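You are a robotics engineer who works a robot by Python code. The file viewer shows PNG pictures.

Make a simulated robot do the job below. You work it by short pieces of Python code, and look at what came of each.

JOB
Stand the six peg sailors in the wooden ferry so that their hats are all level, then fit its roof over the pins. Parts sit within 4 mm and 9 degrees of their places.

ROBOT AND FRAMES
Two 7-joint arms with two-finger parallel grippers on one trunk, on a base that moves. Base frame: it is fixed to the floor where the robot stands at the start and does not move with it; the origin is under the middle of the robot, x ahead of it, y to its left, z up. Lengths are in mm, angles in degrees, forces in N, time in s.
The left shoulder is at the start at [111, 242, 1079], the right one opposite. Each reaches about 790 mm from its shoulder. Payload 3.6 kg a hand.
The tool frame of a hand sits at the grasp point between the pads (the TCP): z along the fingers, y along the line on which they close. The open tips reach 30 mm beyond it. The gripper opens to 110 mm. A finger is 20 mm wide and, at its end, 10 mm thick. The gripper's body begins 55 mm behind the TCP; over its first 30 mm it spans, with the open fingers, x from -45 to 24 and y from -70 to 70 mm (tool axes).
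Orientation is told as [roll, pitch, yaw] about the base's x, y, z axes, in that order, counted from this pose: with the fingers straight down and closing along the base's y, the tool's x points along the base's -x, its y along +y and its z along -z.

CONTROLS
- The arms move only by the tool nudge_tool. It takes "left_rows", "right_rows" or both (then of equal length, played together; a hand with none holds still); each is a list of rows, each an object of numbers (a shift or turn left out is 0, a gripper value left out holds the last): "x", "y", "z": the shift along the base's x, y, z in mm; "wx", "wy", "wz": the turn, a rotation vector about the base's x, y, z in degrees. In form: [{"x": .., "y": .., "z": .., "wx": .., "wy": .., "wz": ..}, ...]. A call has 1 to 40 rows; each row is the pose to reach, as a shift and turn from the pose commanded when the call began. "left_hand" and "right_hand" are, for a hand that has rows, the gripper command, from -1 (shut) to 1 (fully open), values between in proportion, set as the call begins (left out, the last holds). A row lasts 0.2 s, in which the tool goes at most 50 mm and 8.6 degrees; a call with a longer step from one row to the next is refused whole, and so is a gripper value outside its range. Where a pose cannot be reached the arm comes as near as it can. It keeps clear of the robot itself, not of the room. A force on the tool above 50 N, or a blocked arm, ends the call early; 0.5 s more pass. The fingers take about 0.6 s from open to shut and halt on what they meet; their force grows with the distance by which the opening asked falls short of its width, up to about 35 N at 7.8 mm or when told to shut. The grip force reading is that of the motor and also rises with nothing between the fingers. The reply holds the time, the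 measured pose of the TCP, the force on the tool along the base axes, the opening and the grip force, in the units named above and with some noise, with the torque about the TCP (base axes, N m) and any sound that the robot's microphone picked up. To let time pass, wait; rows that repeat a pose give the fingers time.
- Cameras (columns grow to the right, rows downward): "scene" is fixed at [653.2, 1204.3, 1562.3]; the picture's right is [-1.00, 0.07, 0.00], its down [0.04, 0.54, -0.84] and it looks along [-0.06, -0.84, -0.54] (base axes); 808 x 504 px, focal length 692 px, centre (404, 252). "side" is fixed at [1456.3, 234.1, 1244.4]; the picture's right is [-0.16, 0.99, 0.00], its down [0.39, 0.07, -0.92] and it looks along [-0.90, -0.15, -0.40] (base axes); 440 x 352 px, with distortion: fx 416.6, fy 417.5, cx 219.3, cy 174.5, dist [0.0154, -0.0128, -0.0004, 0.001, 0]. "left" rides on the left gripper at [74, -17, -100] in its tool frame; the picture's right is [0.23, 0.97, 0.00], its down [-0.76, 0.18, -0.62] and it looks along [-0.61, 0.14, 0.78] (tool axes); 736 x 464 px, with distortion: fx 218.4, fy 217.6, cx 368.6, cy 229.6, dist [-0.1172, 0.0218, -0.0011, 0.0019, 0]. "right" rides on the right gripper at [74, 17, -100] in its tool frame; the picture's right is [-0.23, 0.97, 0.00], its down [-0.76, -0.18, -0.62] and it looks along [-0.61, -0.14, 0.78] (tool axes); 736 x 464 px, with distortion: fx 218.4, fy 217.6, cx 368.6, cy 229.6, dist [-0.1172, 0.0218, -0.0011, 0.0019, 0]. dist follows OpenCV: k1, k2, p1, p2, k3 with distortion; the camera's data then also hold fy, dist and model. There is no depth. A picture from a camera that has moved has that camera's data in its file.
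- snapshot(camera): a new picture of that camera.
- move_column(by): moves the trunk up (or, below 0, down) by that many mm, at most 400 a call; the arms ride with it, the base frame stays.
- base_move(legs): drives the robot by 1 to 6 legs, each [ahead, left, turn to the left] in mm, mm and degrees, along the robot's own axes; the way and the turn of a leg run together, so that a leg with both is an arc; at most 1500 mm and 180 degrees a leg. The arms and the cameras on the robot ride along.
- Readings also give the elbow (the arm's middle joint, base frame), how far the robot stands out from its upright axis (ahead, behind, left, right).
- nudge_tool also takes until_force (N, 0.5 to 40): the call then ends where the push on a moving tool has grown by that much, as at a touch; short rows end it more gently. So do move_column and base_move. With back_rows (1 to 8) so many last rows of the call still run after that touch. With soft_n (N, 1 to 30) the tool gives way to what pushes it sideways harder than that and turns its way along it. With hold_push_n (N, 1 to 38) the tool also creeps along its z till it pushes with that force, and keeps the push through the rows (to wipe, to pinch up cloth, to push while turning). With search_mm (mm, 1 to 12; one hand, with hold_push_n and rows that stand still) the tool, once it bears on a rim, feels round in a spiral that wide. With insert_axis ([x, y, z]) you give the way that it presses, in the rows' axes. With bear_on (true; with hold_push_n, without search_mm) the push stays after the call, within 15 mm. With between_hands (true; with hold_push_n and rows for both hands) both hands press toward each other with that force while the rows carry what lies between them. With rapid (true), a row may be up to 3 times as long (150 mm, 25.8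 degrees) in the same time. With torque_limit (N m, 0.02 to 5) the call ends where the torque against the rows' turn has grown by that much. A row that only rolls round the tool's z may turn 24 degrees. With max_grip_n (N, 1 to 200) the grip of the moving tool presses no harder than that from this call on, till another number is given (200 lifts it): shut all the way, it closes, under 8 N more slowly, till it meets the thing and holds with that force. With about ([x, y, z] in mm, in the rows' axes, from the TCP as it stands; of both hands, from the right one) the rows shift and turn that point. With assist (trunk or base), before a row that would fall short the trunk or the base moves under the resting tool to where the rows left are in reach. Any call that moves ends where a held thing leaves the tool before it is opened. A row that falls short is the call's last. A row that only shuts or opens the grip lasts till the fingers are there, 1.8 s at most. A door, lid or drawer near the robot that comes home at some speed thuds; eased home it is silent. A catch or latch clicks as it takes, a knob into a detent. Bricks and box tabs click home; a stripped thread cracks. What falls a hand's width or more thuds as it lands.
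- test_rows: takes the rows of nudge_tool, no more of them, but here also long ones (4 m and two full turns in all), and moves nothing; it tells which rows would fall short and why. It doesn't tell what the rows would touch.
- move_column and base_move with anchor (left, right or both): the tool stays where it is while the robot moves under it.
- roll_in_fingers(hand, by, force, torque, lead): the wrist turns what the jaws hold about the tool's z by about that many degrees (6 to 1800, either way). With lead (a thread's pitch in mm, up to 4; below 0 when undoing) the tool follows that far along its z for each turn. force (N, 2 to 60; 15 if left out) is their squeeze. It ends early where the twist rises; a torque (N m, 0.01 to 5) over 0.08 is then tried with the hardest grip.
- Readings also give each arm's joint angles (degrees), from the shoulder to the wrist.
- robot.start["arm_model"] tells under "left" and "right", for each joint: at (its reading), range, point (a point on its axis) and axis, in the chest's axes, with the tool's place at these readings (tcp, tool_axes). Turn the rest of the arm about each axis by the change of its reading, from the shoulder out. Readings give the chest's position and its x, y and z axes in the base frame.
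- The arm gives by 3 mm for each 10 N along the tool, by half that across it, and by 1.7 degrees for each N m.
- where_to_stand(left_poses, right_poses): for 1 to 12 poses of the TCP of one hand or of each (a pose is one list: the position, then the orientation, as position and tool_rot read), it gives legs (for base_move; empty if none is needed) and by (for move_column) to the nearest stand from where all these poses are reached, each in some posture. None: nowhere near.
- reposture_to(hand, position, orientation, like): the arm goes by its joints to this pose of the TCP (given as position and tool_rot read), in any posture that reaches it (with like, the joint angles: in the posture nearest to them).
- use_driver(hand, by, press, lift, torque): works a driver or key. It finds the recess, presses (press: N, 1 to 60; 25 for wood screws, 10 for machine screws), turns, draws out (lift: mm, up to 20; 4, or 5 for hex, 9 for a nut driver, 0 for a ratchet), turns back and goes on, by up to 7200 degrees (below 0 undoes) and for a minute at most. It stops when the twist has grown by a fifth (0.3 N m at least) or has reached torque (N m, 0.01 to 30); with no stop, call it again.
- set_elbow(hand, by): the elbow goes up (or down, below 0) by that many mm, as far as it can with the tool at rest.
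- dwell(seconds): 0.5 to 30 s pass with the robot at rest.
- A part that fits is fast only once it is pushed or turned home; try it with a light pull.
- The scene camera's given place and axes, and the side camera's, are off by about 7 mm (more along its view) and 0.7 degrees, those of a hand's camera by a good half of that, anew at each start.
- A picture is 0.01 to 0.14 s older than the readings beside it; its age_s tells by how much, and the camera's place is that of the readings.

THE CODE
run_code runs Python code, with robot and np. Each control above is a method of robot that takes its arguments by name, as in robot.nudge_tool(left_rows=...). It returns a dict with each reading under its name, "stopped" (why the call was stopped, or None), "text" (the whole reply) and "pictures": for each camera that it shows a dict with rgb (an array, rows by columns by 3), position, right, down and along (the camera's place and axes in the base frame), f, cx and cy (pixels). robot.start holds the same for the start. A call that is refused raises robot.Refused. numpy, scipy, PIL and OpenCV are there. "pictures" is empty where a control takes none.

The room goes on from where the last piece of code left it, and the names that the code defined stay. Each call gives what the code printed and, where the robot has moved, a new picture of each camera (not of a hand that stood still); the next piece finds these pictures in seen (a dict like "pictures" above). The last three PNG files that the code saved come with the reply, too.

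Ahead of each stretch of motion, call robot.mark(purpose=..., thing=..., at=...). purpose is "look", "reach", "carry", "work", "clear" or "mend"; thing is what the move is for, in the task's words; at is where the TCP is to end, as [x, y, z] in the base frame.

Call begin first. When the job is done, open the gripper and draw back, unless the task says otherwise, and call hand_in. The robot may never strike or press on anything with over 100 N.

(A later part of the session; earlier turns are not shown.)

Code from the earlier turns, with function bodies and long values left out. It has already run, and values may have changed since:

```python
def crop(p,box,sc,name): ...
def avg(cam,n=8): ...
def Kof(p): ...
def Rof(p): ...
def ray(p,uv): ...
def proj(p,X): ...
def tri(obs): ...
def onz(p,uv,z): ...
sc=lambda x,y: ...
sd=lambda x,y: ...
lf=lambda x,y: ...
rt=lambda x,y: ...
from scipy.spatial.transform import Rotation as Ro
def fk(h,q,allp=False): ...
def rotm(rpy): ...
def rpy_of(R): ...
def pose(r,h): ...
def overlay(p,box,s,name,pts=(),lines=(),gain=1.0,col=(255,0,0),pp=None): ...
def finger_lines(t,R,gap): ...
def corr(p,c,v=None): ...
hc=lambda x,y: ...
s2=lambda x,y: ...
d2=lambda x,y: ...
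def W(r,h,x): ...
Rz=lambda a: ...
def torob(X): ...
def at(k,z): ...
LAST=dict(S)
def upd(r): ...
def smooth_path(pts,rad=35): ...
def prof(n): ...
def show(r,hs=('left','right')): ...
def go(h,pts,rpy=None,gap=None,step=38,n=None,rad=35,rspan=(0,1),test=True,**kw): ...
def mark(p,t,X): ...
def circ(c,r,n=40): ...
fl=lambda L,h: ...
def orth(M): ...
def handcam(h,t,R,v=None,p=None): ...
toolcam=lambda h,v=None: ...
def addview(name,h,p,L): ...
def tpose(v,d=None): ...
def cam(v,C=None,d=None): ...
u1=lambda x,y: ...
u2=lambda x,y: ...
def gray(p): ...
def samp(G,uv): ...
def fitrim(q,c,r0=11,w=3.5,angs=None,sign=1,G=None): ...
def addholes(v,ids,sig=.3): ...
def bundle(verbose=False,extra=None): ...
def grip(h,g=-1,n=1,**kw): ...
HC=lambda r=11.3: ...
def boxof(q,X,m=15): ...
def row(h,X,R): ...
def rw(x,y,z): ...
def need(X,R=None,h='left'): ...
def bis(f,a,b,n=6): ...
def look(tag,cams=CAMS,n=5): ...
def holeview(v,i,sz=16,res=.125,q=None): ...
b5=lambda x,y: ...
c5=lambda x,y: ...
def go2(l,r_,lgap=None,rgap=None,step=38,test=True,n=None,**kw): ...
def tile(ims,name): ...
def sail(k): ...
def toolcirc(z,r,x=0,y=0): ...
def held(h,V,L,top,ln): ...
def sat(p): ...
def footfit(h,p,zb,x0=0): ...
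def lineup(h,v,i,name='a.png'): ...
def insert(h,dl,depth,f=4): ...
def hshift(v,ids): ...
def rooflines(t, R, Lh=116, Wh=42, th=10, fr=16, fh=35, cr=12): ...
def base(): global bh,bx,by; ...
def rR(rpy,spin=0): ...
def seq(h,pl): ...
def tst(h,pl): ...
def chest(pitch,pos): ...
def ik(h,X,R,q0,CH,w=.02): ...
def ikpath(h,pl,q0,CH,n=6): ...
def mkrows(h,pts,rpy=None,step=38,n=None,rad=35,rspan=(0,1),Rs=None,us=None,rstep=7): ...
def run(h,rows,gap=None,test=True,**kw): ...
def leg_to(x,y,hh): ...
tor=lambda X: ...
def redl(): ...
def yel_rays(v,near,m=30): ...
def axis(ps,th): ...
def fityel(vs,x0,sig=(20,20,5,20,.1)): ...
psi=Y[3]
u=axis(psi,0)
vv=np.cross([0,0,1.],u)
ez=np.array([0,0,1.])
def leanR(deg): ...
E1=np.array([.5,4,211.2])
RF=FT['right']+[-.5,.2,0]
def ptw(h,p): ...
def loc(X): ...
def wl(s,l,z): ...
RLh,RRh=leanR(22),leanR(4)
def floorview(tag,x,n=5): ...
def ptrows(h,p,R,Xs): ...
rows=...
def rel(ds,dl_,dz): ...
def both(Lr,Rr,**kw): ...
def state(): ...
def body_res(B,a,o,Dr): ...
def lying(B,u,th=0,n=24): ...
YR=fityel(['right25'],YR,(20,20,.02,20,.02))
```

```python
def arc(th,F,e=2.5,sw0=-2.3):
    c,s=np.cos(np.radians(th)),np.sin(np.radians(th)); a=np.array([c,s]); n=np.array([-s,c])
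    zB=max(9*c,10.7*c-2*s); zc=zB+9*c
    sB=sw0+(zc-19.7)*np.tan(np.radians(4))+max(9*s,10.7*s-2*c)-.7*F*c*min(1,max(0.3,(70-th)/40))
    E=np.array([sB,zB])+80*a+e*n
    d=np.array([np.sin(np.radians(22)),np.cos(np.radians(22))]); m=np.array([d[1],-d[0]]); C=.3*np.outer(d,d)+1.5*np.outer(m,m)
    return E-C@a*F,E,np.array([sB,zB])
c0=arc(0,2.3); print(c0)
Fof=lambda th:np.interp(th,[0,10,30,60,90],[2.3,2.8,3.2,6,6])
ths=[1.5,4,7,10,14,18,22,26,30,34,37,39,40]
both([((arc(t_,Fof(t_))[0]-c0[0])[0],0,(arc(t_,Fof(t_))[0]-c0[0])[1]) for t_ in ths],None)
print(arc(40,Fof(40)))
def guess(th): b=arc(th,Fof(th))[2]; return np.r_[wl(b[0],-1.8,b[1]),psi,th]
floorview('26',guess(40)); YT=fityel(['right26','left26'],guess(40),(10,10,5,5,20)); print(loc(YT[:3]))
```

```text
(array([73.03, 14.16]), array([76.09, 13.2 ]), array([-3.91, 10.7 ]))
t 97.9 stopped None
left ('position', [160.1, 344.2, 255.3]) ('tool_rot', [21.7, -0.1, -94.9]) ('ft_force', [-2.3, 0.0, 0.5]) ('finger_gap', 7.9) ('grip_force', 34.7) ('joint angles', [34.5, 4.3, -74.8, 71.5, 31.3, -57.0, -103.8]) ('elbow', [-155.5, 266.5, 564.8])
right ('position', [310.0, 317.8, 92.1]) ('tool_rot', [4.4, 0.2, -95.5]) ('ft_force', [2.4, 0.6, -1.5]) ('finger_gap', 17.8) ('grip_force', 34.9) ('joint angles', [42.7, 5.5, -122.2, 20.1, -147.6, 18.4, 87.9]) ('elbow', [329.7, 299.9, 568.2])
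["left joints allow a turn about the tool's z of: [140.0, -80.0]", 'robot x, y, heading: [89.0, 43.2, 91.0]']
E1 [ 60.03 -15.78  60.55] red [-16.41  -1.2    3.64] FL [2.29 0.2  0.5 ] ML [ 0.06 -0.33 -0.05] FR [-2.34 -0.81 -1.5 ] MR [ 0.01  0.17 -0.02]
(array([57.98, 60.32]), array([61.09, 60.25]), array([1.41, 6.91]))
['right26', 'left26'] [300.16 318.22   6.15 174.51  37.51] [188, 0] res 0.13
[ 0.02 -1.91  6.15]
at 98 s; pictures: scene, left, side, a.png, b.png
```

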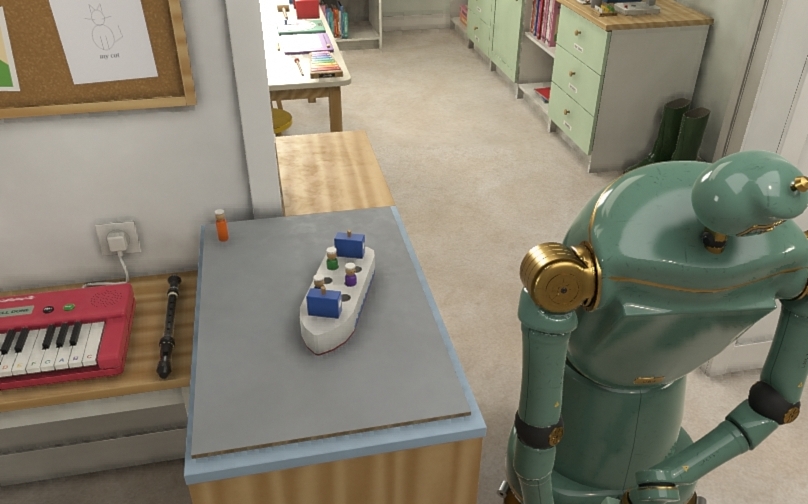

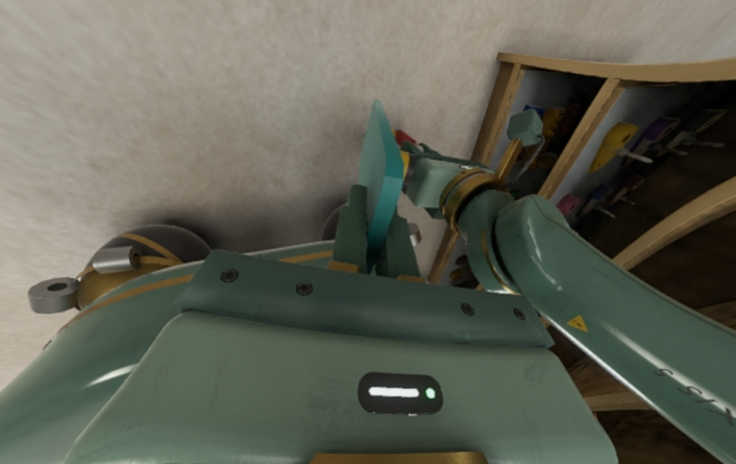

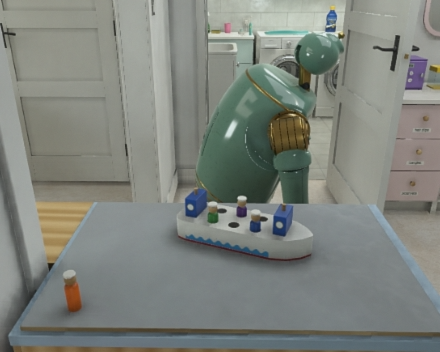

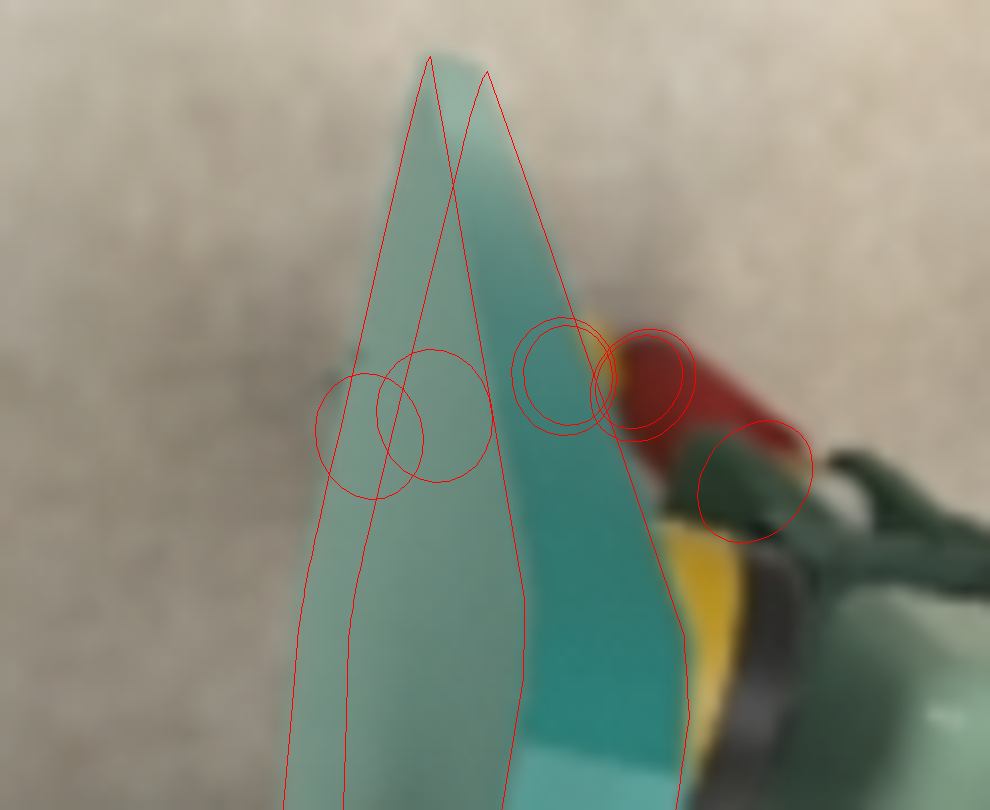

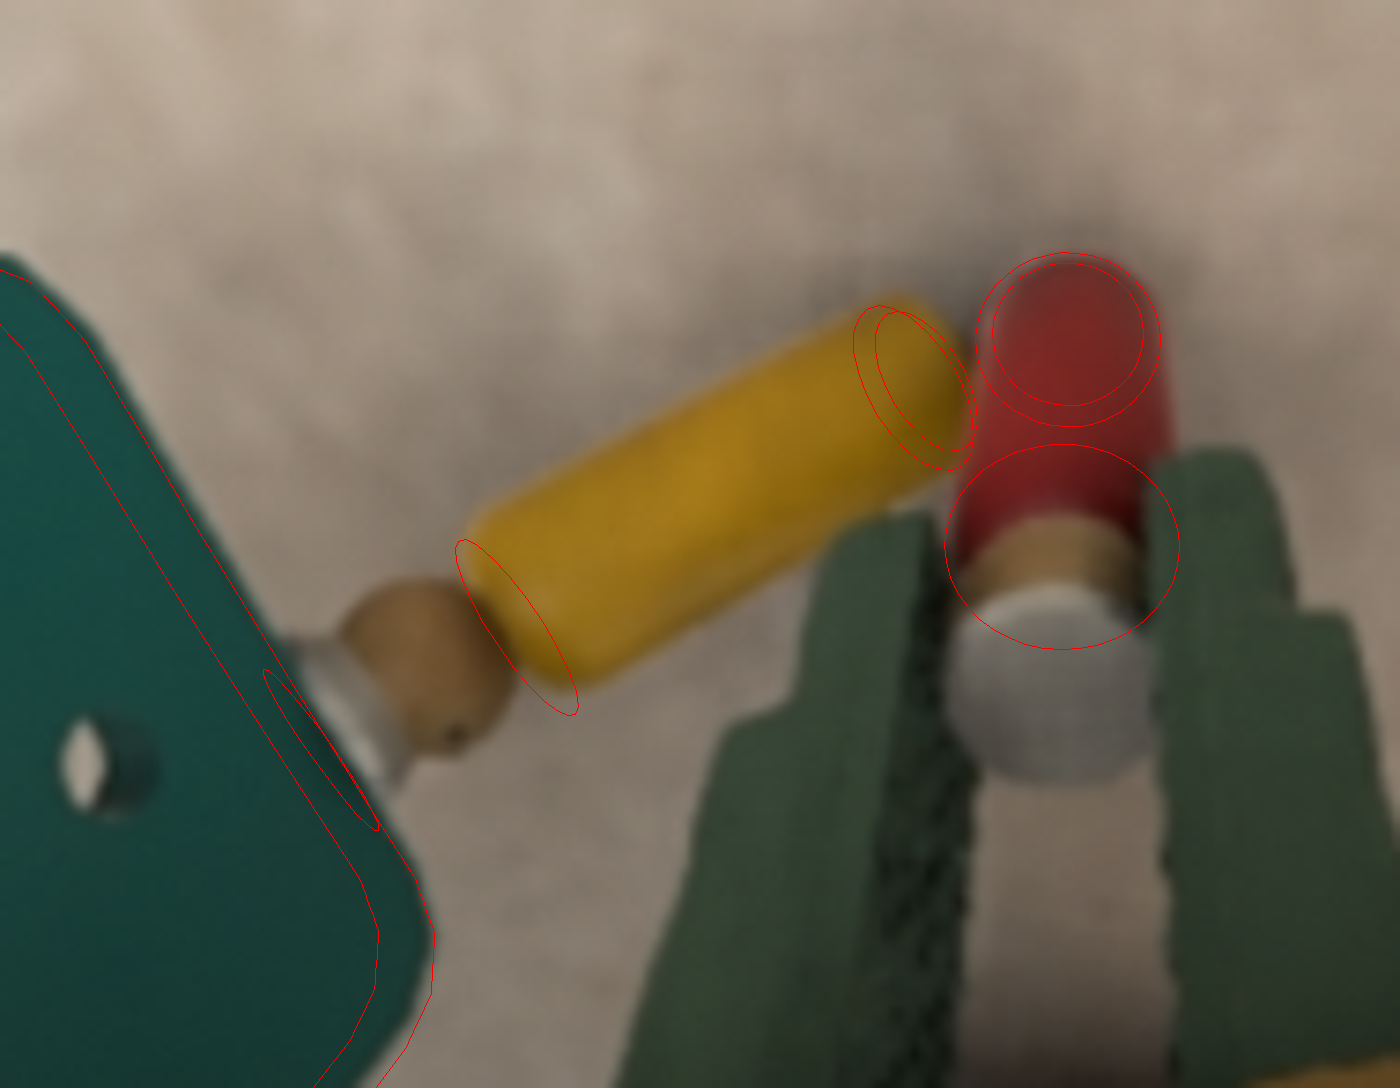

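```python
def rowabout(h,P,ds,dl_,dz,lean):
    t,R=pose(LAST,h); Q=Ro.from_rotvec(np.radians(lean)*vv); d=P+Q.apply(t-P)-t+ds*u+dl_*vv+dz*ez; w=lean*vv
    return dict(zip(['x','y','z','wx','wy','wz'],map(float,np.r_[d,w])))
def both2(Lr,Rr,**kw):
    a={}
    if Lr: a['left_rows']=Lr
    if Rr: a['right_rows']=Rr
    tx=robot.test_rows(**a)['text']
    if 'every row' not in tx: raise RuntimeError(tx)
    r=upd(robot.nudge_tool(**a,**kw)); show(r); state(); return r
c0=arc(40,Fof(40))[0]
ths=[41,43,46,49,52,55,58,61,63.5,65,66]; lam=[-1.2,-2.8,-4.5,-6,-7.4,-8.6,-9.6,-10.4,-11,-11,-11]
Pc=ptw('right',RF)+10.9*u+8*ez
Lr=[rel((arc(t_,Fof(t_))[0]-c0)[0],0,(arc(t_,Fof(t_))[0]-c0)[1]) for t_ in ths]
Rr=[rowabout('right',Pc,0,0,-l_*.15,l_) for l_ in lam]
both2(Lr,Rr); print(arc(66,6))
floorview('27',guess(66)); YT=fityel(['right27'],guess(66),(10,10,5,5,20)); print(loc(YT[:3]))
```

```text
t 100.3 stopped None
left ('position', [184.1, 341.3, 271.4]) ('tool_rot', [22.2, -0.1, -94.9]) ('ft_force', [-1.7, 0.8, 1.6]) ('finger_gap', 7.9) ('grip_force', 34.6) ('joint angles', [34.2, 1.7, -74.7, 72.5, 30.6, -60.3, -101.5]) ('elbow', [-139.4, 266.3, 567.4])
right ('position', [324.0, 316.9, 90.5]) ('tool_rot', [-6.5, -0.2, -95.6]) ('ft_force', [2.6, 0.0, -1.4]) ('finger_gap', 17.7) ('grip_force', 34.8) ('joint angles', [42.2, 9.9, -122.8, 19.4, -146.2, 0.1, 95.5]) ('elbow', [351.6, 298.3, 568.2])
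["left joints allow a turn about the tool's z of: [140.0, -60.0]", "right joints allow a turn about the tool's z of: [310.0, -290.0]", 'robot x, y, heading: [89.0, 43.2, 91.0]']
E1 [ 34.17 -15.03  77.37] red [-13.58  -1.06   2.4 ] FL [ 1.76 -0.65  1.6 ] ML [-0.04 -0.11  0.02] FR [-2.59 -0.23 -1.4 ] MR [ 0.02  0.21 -0.02]
(array([34.57, 76.21]), array([35.54, 77.76]), array([5.28, 3.66]))
['right27'] [296.3  316.04  -2.   172.03  63.17] [160] res 0.14
[ 3.67  0.61 -2.  ]
at 100 s; pictures: scene, right, left, side, a.png, b.png
```

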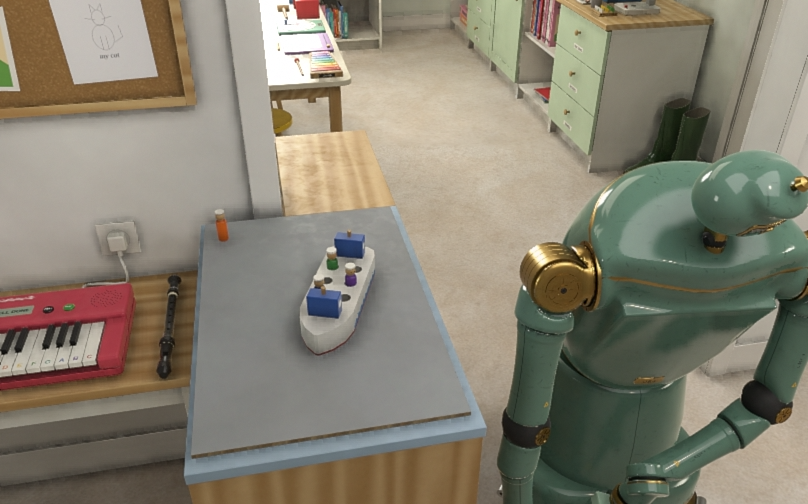

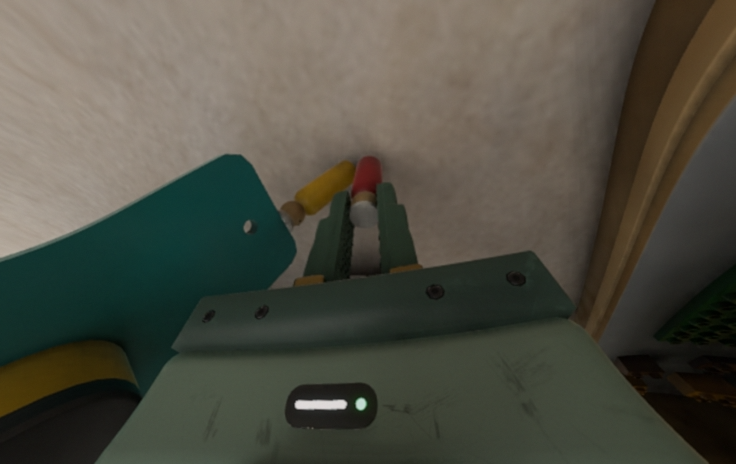

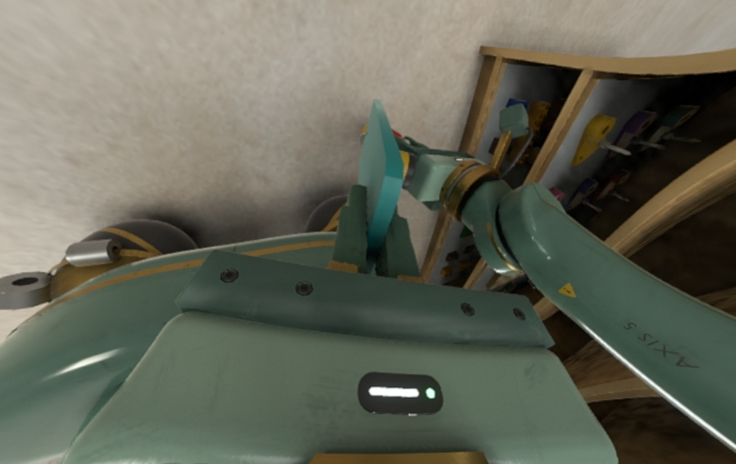

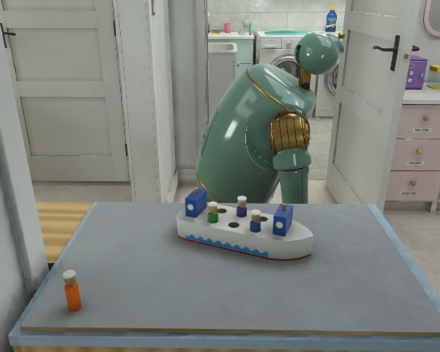

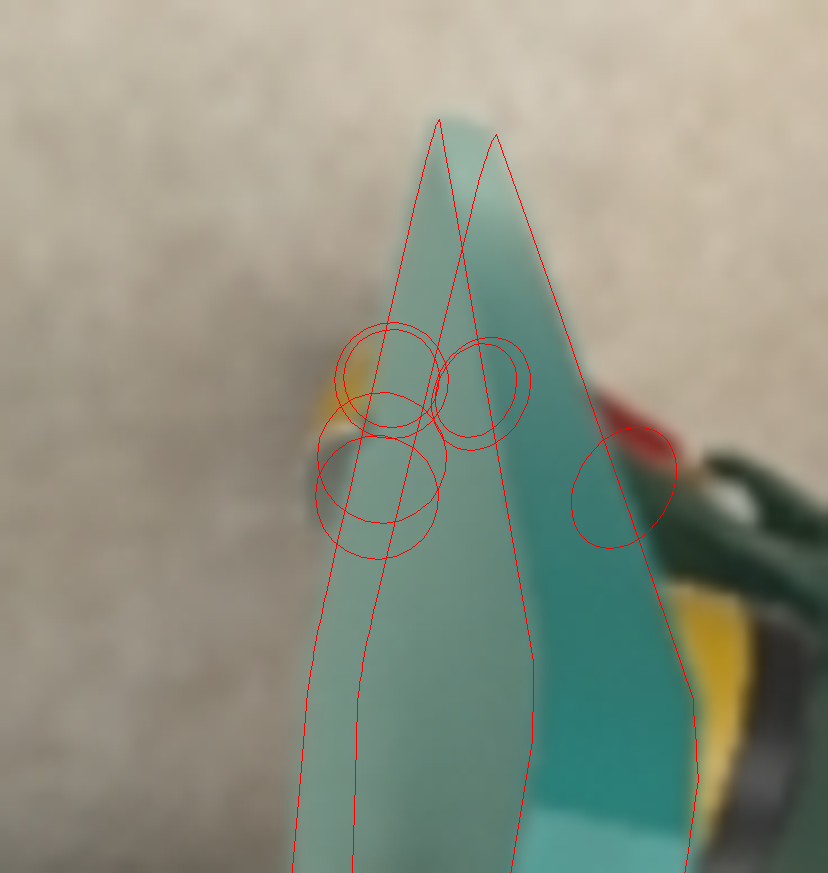

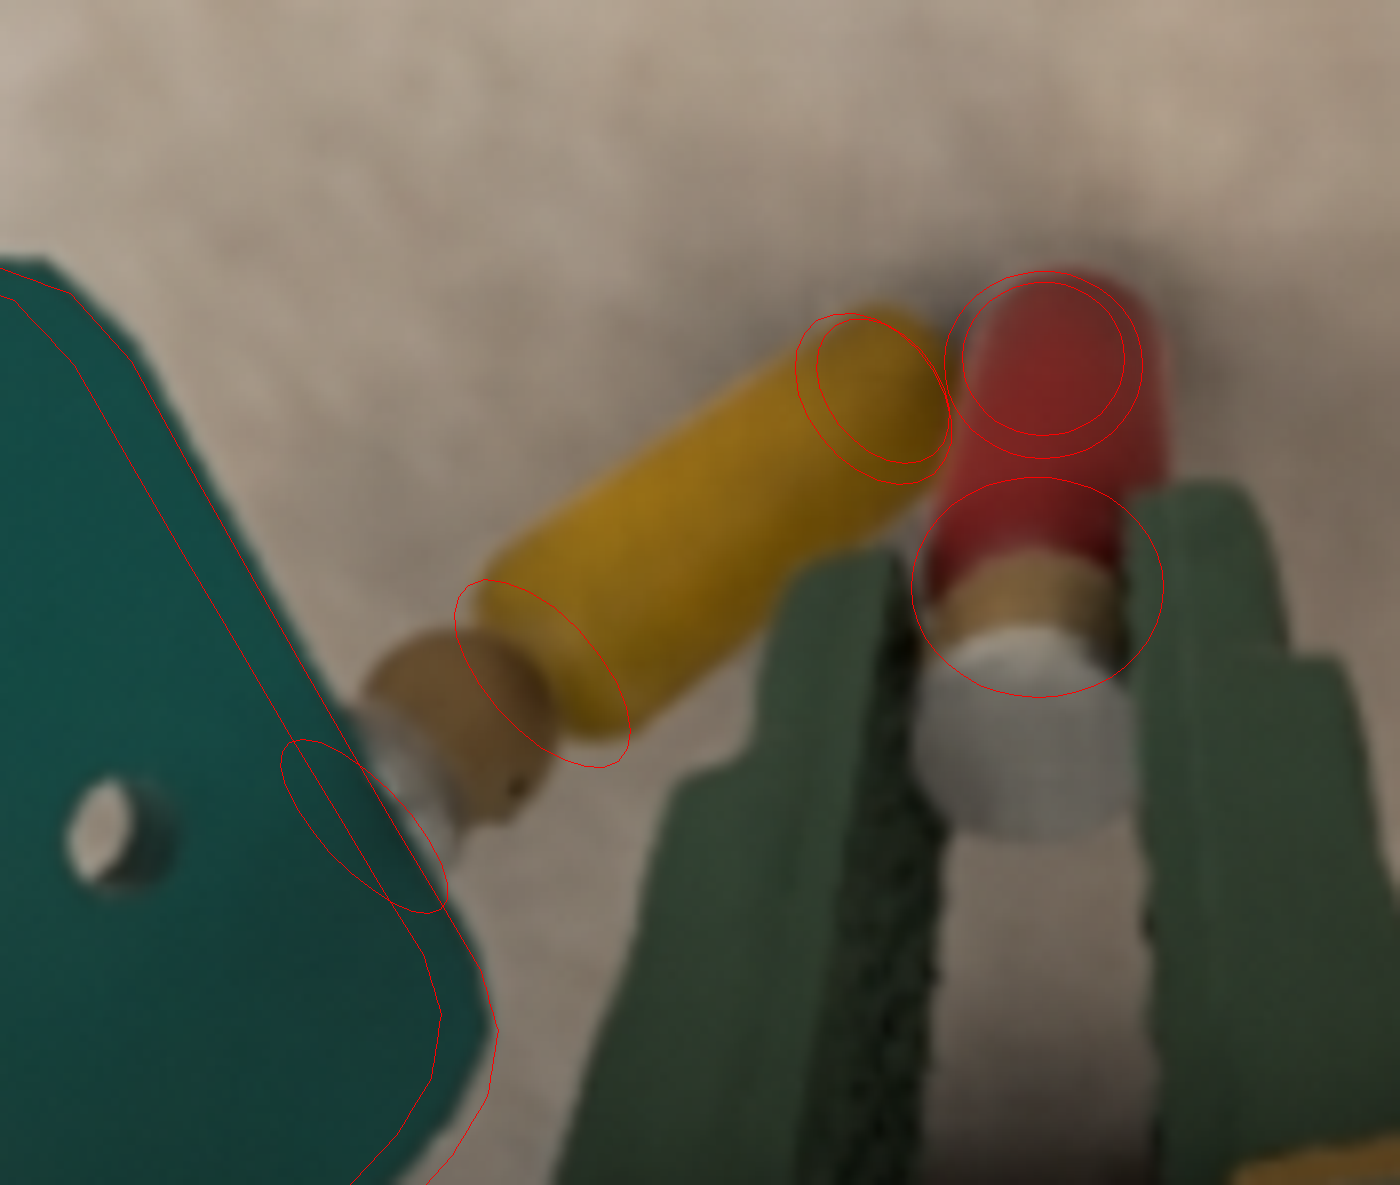

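```python
both([(-.3,0,-.6),(-.6,0,-1.0),(-1.2,0,-1.0),(-2.5,0,-.7),(-4,0,-.35),(-5,0,-.1),(-5,0,-.1)],[(0,0,0),(-1,0,0.3),(-4,0,1.5),(-12,0,4),(-24,0,8),(-35,0,11),(-40,0,12)])
floorview('28',guess(70)); YT=fityel(['right28'],guess(70),(10,10,.3,5,20)); print(loc(YT[:3]))
```

```text
t 102.0 stopped None
left ('position', [189.4, 342.5, 272.2]) ('tool_rot', [22.5, -0.1, -94.9]) ('ft_force', [-2.3, 0.4, 3.7]) ('finger_gap', 7.9) ('grip_force', 34.8) ('joint angles', [34.4, 0.8, -74.9, 71.6, 30.7, -59.9, -101.6]) ('elbow', [-132.8, 265.5, 565.1])
right ('position', [362.8, 312.6, 104.1]) ('tool_rot', [-7.1, -0.1, -95.7]) ('ft_force', [-0.1, 1.1, 0.5]) ('finger_gap', 17.7) ('grip_force', 35.5) ('joint angles', [41.0, 21.2, -105.9, 32.5, -155.9, 3.6, 86.0]) ('elbow', [409.5, 296.8, 577.6])
["left joints allow a turn about the tool's z of: [140.0, -60.0]", "right joints allow a turn about the tool's z of: [210.0, -270.0]", 'robot x, y, heading: [89.0, 43.2, 91.0]']
E1 [ 27.98 -16.7   78.61] red [-51.69  -0.41  16.11] FL [ 2.33 -0.19  3.7 ] ML [0.01 0.08 0.  ] FR [ 0.2  -1.09  0.5 ] MR [ 0.01  0.01 -0.05]
['right28'] [296.31 316.37  -0.56 169.64  70.18] [184] res 0.11
[ 3.69  0.28 -0.56]
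at 102 s; pictures: scene, right, left, side, a.png, b.png
```

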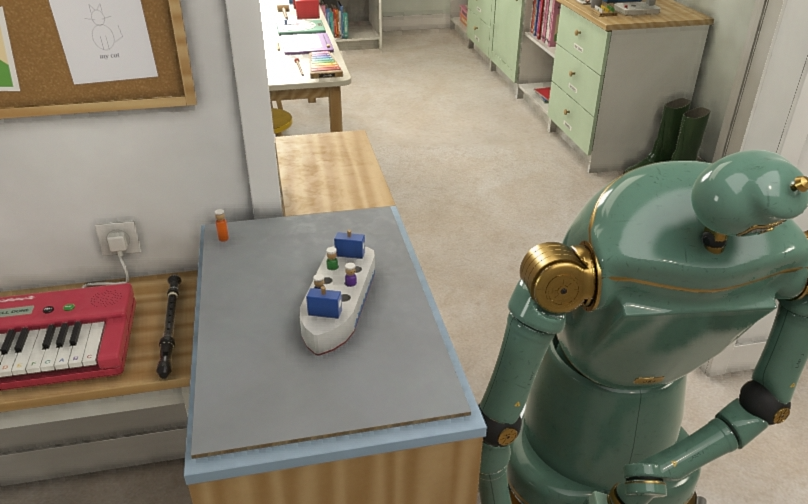

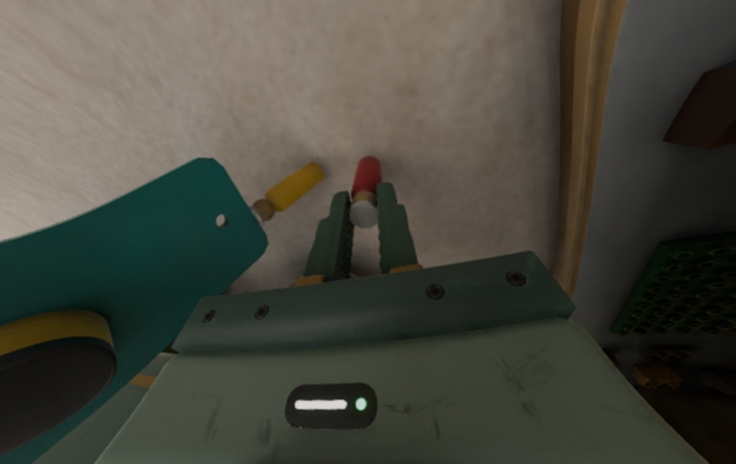

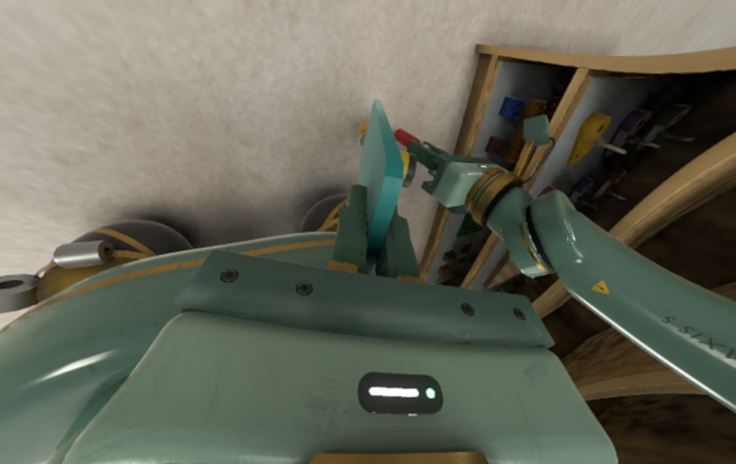

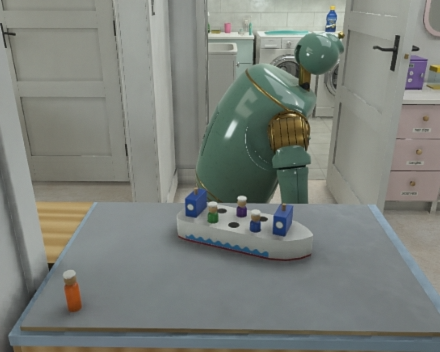

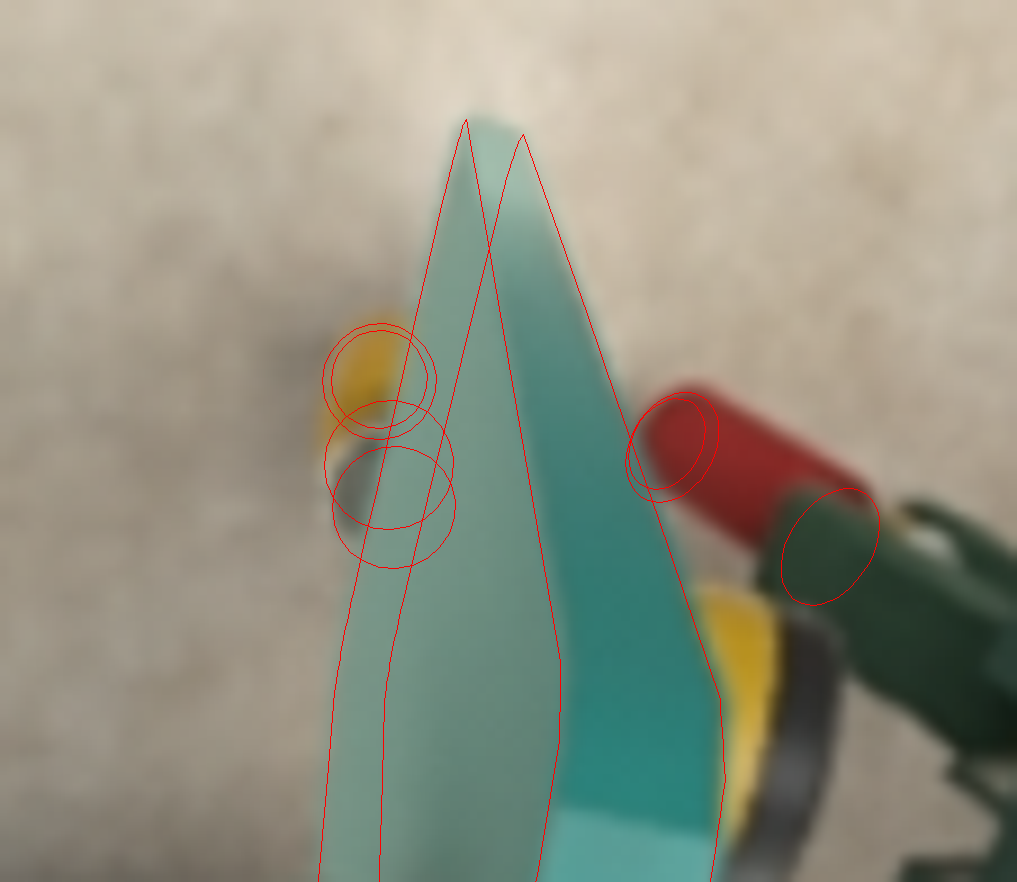

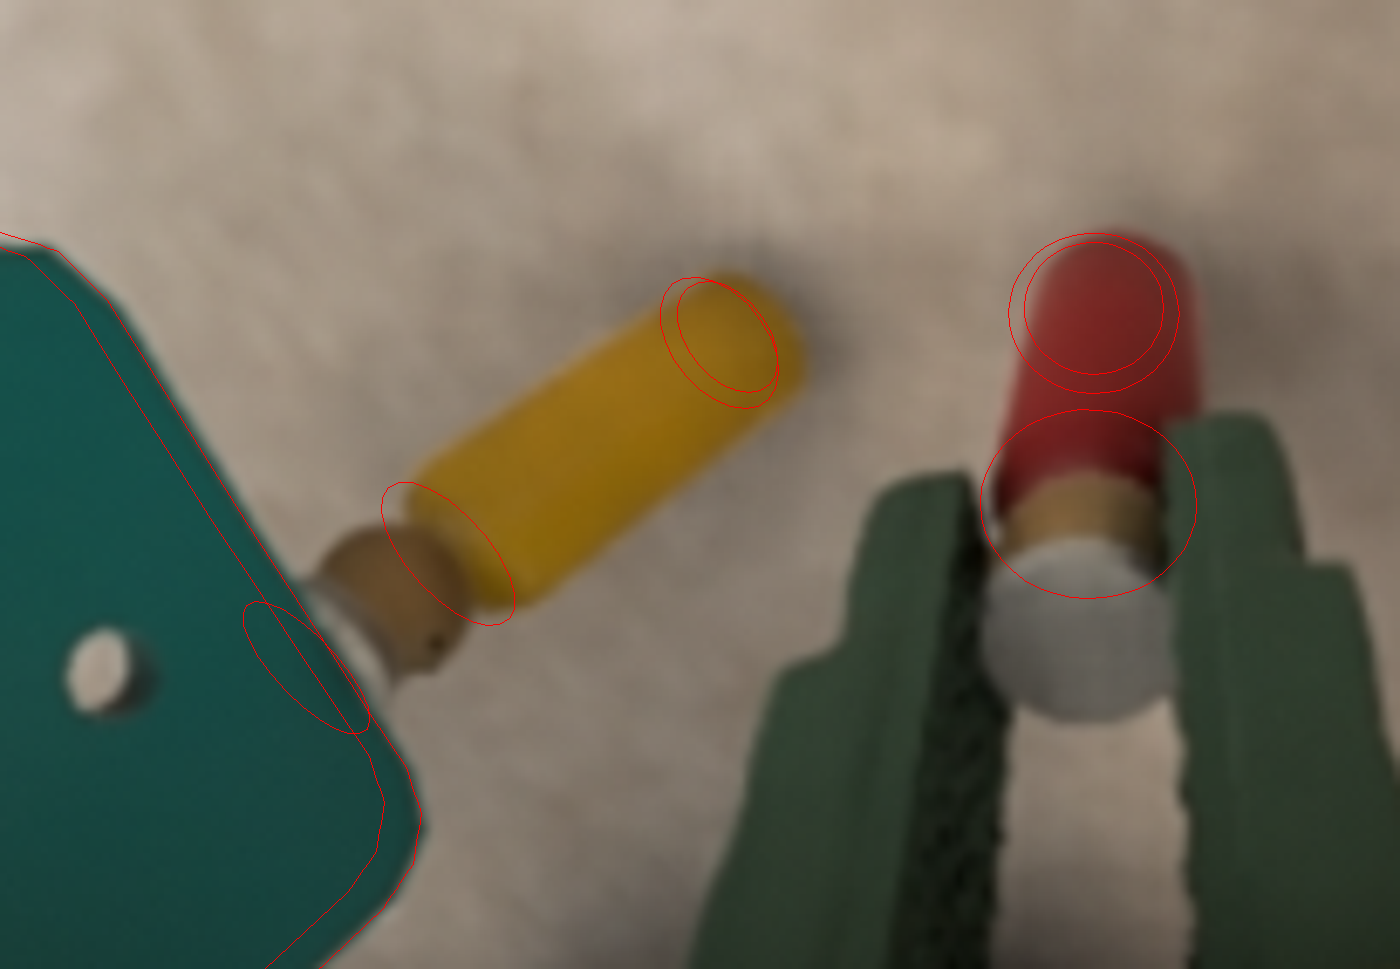

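```python
Lr=[]
for f_ in (.05,.15,.3,.45,.6,.74,.86,.95,1):
    sx=23.9-28*f_; Lr.append((-26.1*f_,.8*f_,np.sqrt(79.3**2-sx**2)-75.6-.7*f_))
both(Lr,None)
g90=np.r_[wl(2.5,-1,0),psi,90]
floorview('29',g90); YT=fityel(['right29','left29'],g90+[0,0,0,0,-1],(10,10,.05,.5,20)); print(loc(YT[:3]))
```

```text
t 104.1 stopped None
left ('position', [214.3, 337.9, 275.4]) ('tool_rot', [23.2, -0.1, -94.8]) ('ft_force', [0.6, 1.3, 4.2]) ('finger_gap', 7.9) ('grip_force', 35.0) ('joint angles', [34.6, -3.5, -75.4, 67.3, 29.4, -58.8, -101.1]) ('elbow', [-113.3, 269.0, 566.4])
right ('position', [362.7, 312.5, 103.9]) ('tool_rot', [-7.1, -0.1, -95.7]) ('ft_force', [0.0, 0.1, 0.2]) ('finger_gap', 17.7) ('grip_force', 34.8) ('joint angles', [41.0, 21.1, -106.0, 32.5, -155.9, 3.6, 86.1]) ('elbow', [409.8, 296.4, 579.3])
["left joints allow a turn about the tool's z of: [130.0, -40.0]", 'robot x, y, heading: [89.1, 43.2, 91.0]']
E1 [  0.42 -14.5   82.85] red [-51.6   -0.31  15.91] FL [-0.48 -1.35  4.2 ] ML [-0.06  0.43  0.04] FR [ 0.01 -0.1   0.2 ] MR [-0.02  0.01 -0.02]
['right29', 'left29'] [299.12 316.78  -1.43 174.87  87.12] [177, 73] res 0.5
[ 0.93 -0.38 -1.43]
at 104 s; pictures: scene, left, side, a.png, b.png
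```

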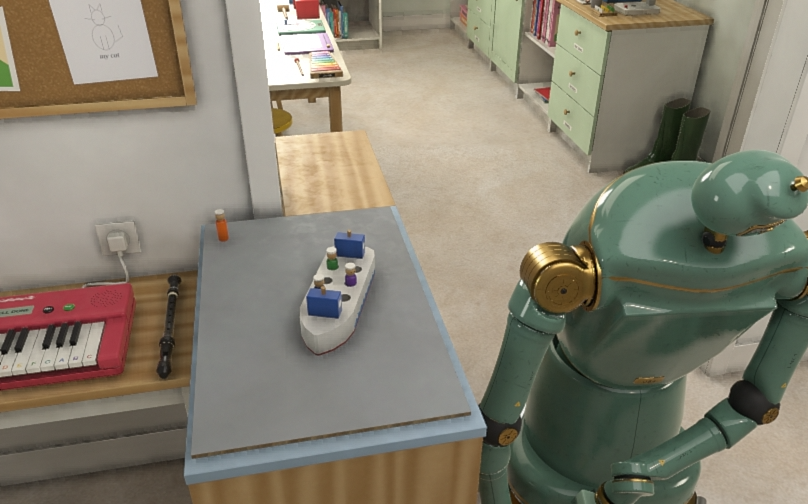

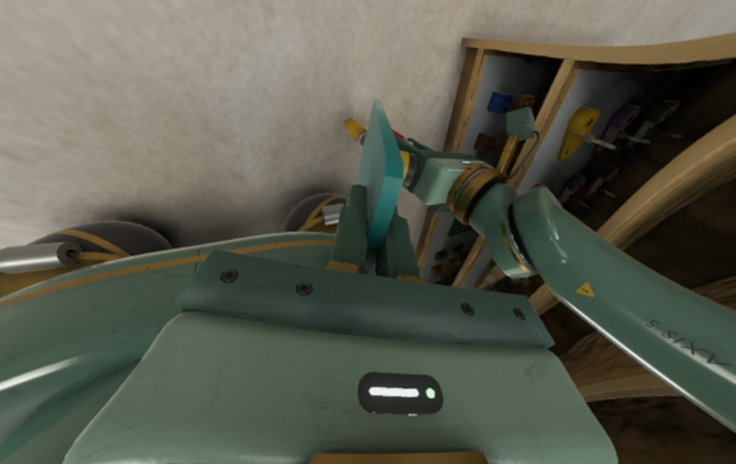

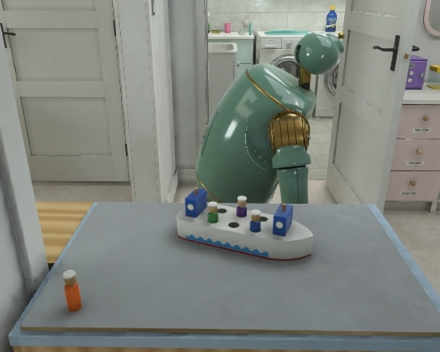

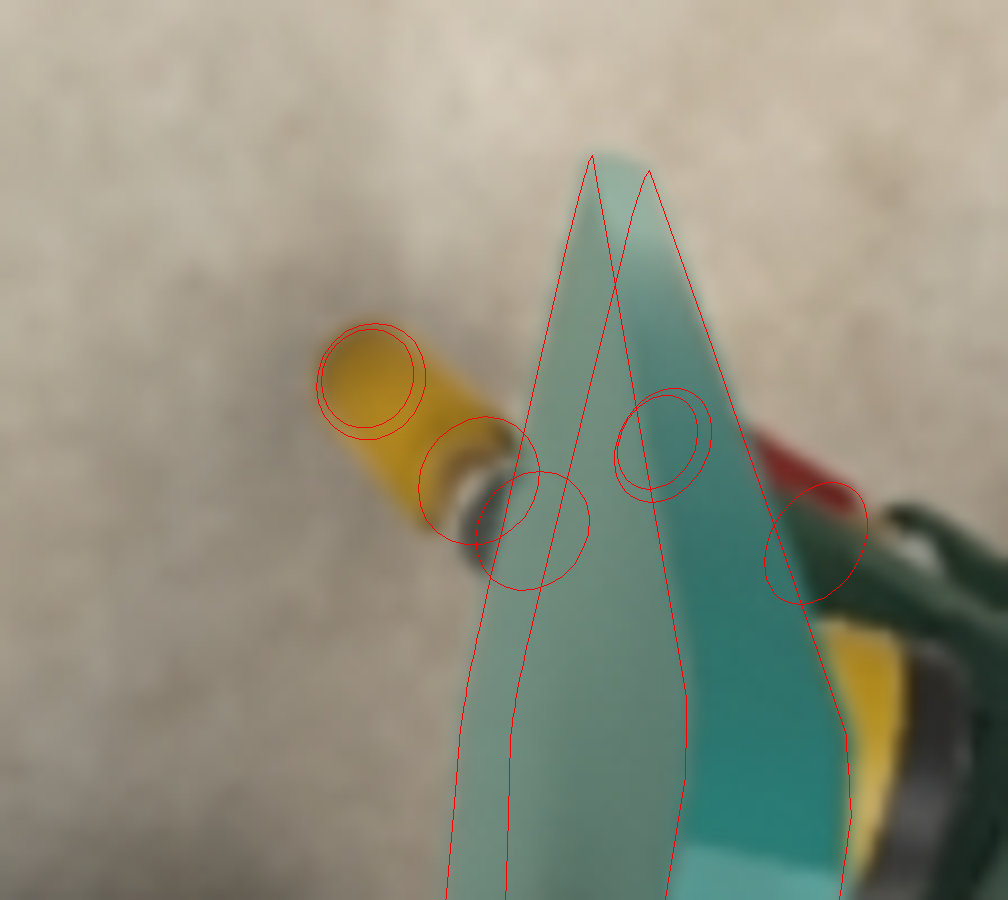

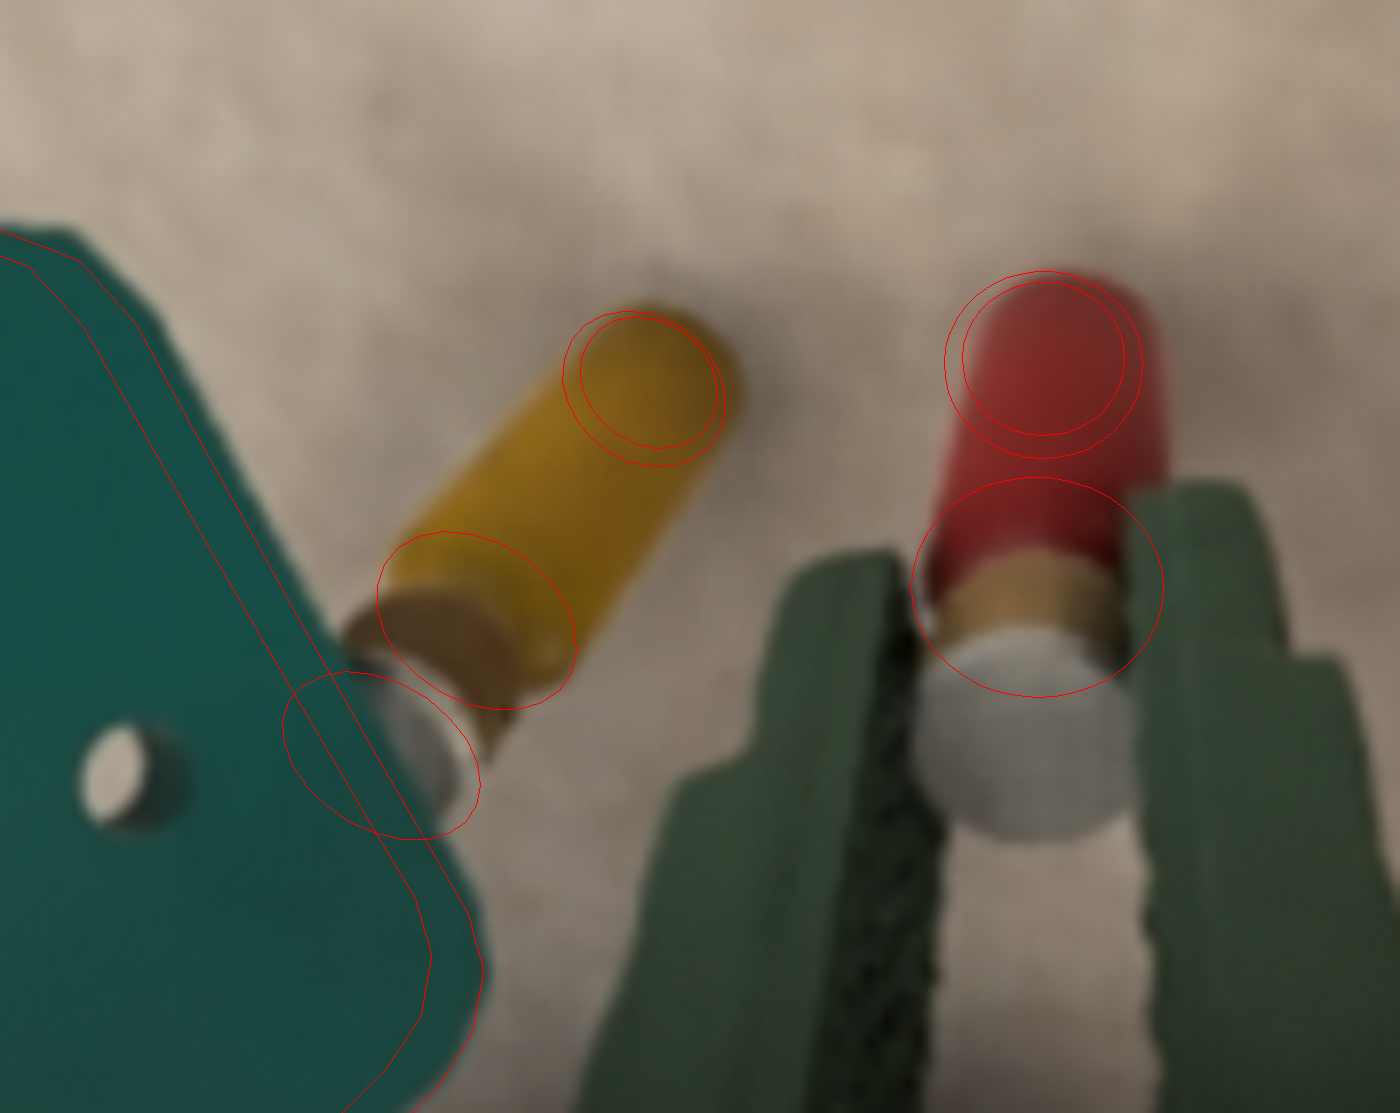

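```python
both([(-1.2,0,.8),(-2.3,0,1.7),(-3,0,2.7),(-3,0,4),(-2.5,0,7),(0,0,14),(10,-3,26),(32,-10,40),(60,-18,50),(85,-24,56),(95,-26,58)],None)
floorview('30',g90); YT=fityel(['right30'],g90,(10,10,.02,.02,.02)); print(loc(YT[:3])); fityel(['right30'],g90+[0,0,0,0,-1],(10,10,.05,.5,20))
```

```text
t 106.9 stopped None
left ('position', [122.9, 373.1, 332.2]) ('tool_rot', [22.2, 0.0, -94.9]) ('ft_force', [0.0, 0.0, 0.1]) ('finger_gap', 7.9) ('grip_force', 34.9) ('joint angles', [35.0, 14.3, -70.1, 95.7, 40.8, -75.4, -98.5]) ('elbow', [-210.1, 270.9, 569.2])
right ('position', [362.6, 312.5, 103.9]) ('tool_rot', [-7.1, -0.1, -95.7]) ('ft_force', [0.4, -0.2, 0.2]) ('finger_gap', 17.7) ('grip_force', 35.1) ('joint angles', [41.0, 21.1, -106.0, 32.5, -155.9, 3.7, 86.1]) ('elbow', [409.8, 296.4, 579.3])
["left joints allow a turn about the tool's z of: [150.0, -100.0]", 'robot x, y, heading: [89.1, 43.2, 91.0]']
E1 [ 97.96 -41.6  138.17] red [-51.5   -0.3   15.91] FL [0.  0.  0.1] ML [ 0.02 -0.04  0.01] FR [-0.42  0.16  0.2 ] MR [0.01 0.   0.  ]
['right30'] [299.3  316.97  -0.   174.9   90.  ] [161] res 0.51
[ 0.77 -0.59 -0.  ]
['right30'] [298.8  317.39  -0.   174.9   91.65] [162] res 0.51
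at 107 s; pictures: scene, left, side, a.png, b.png
```

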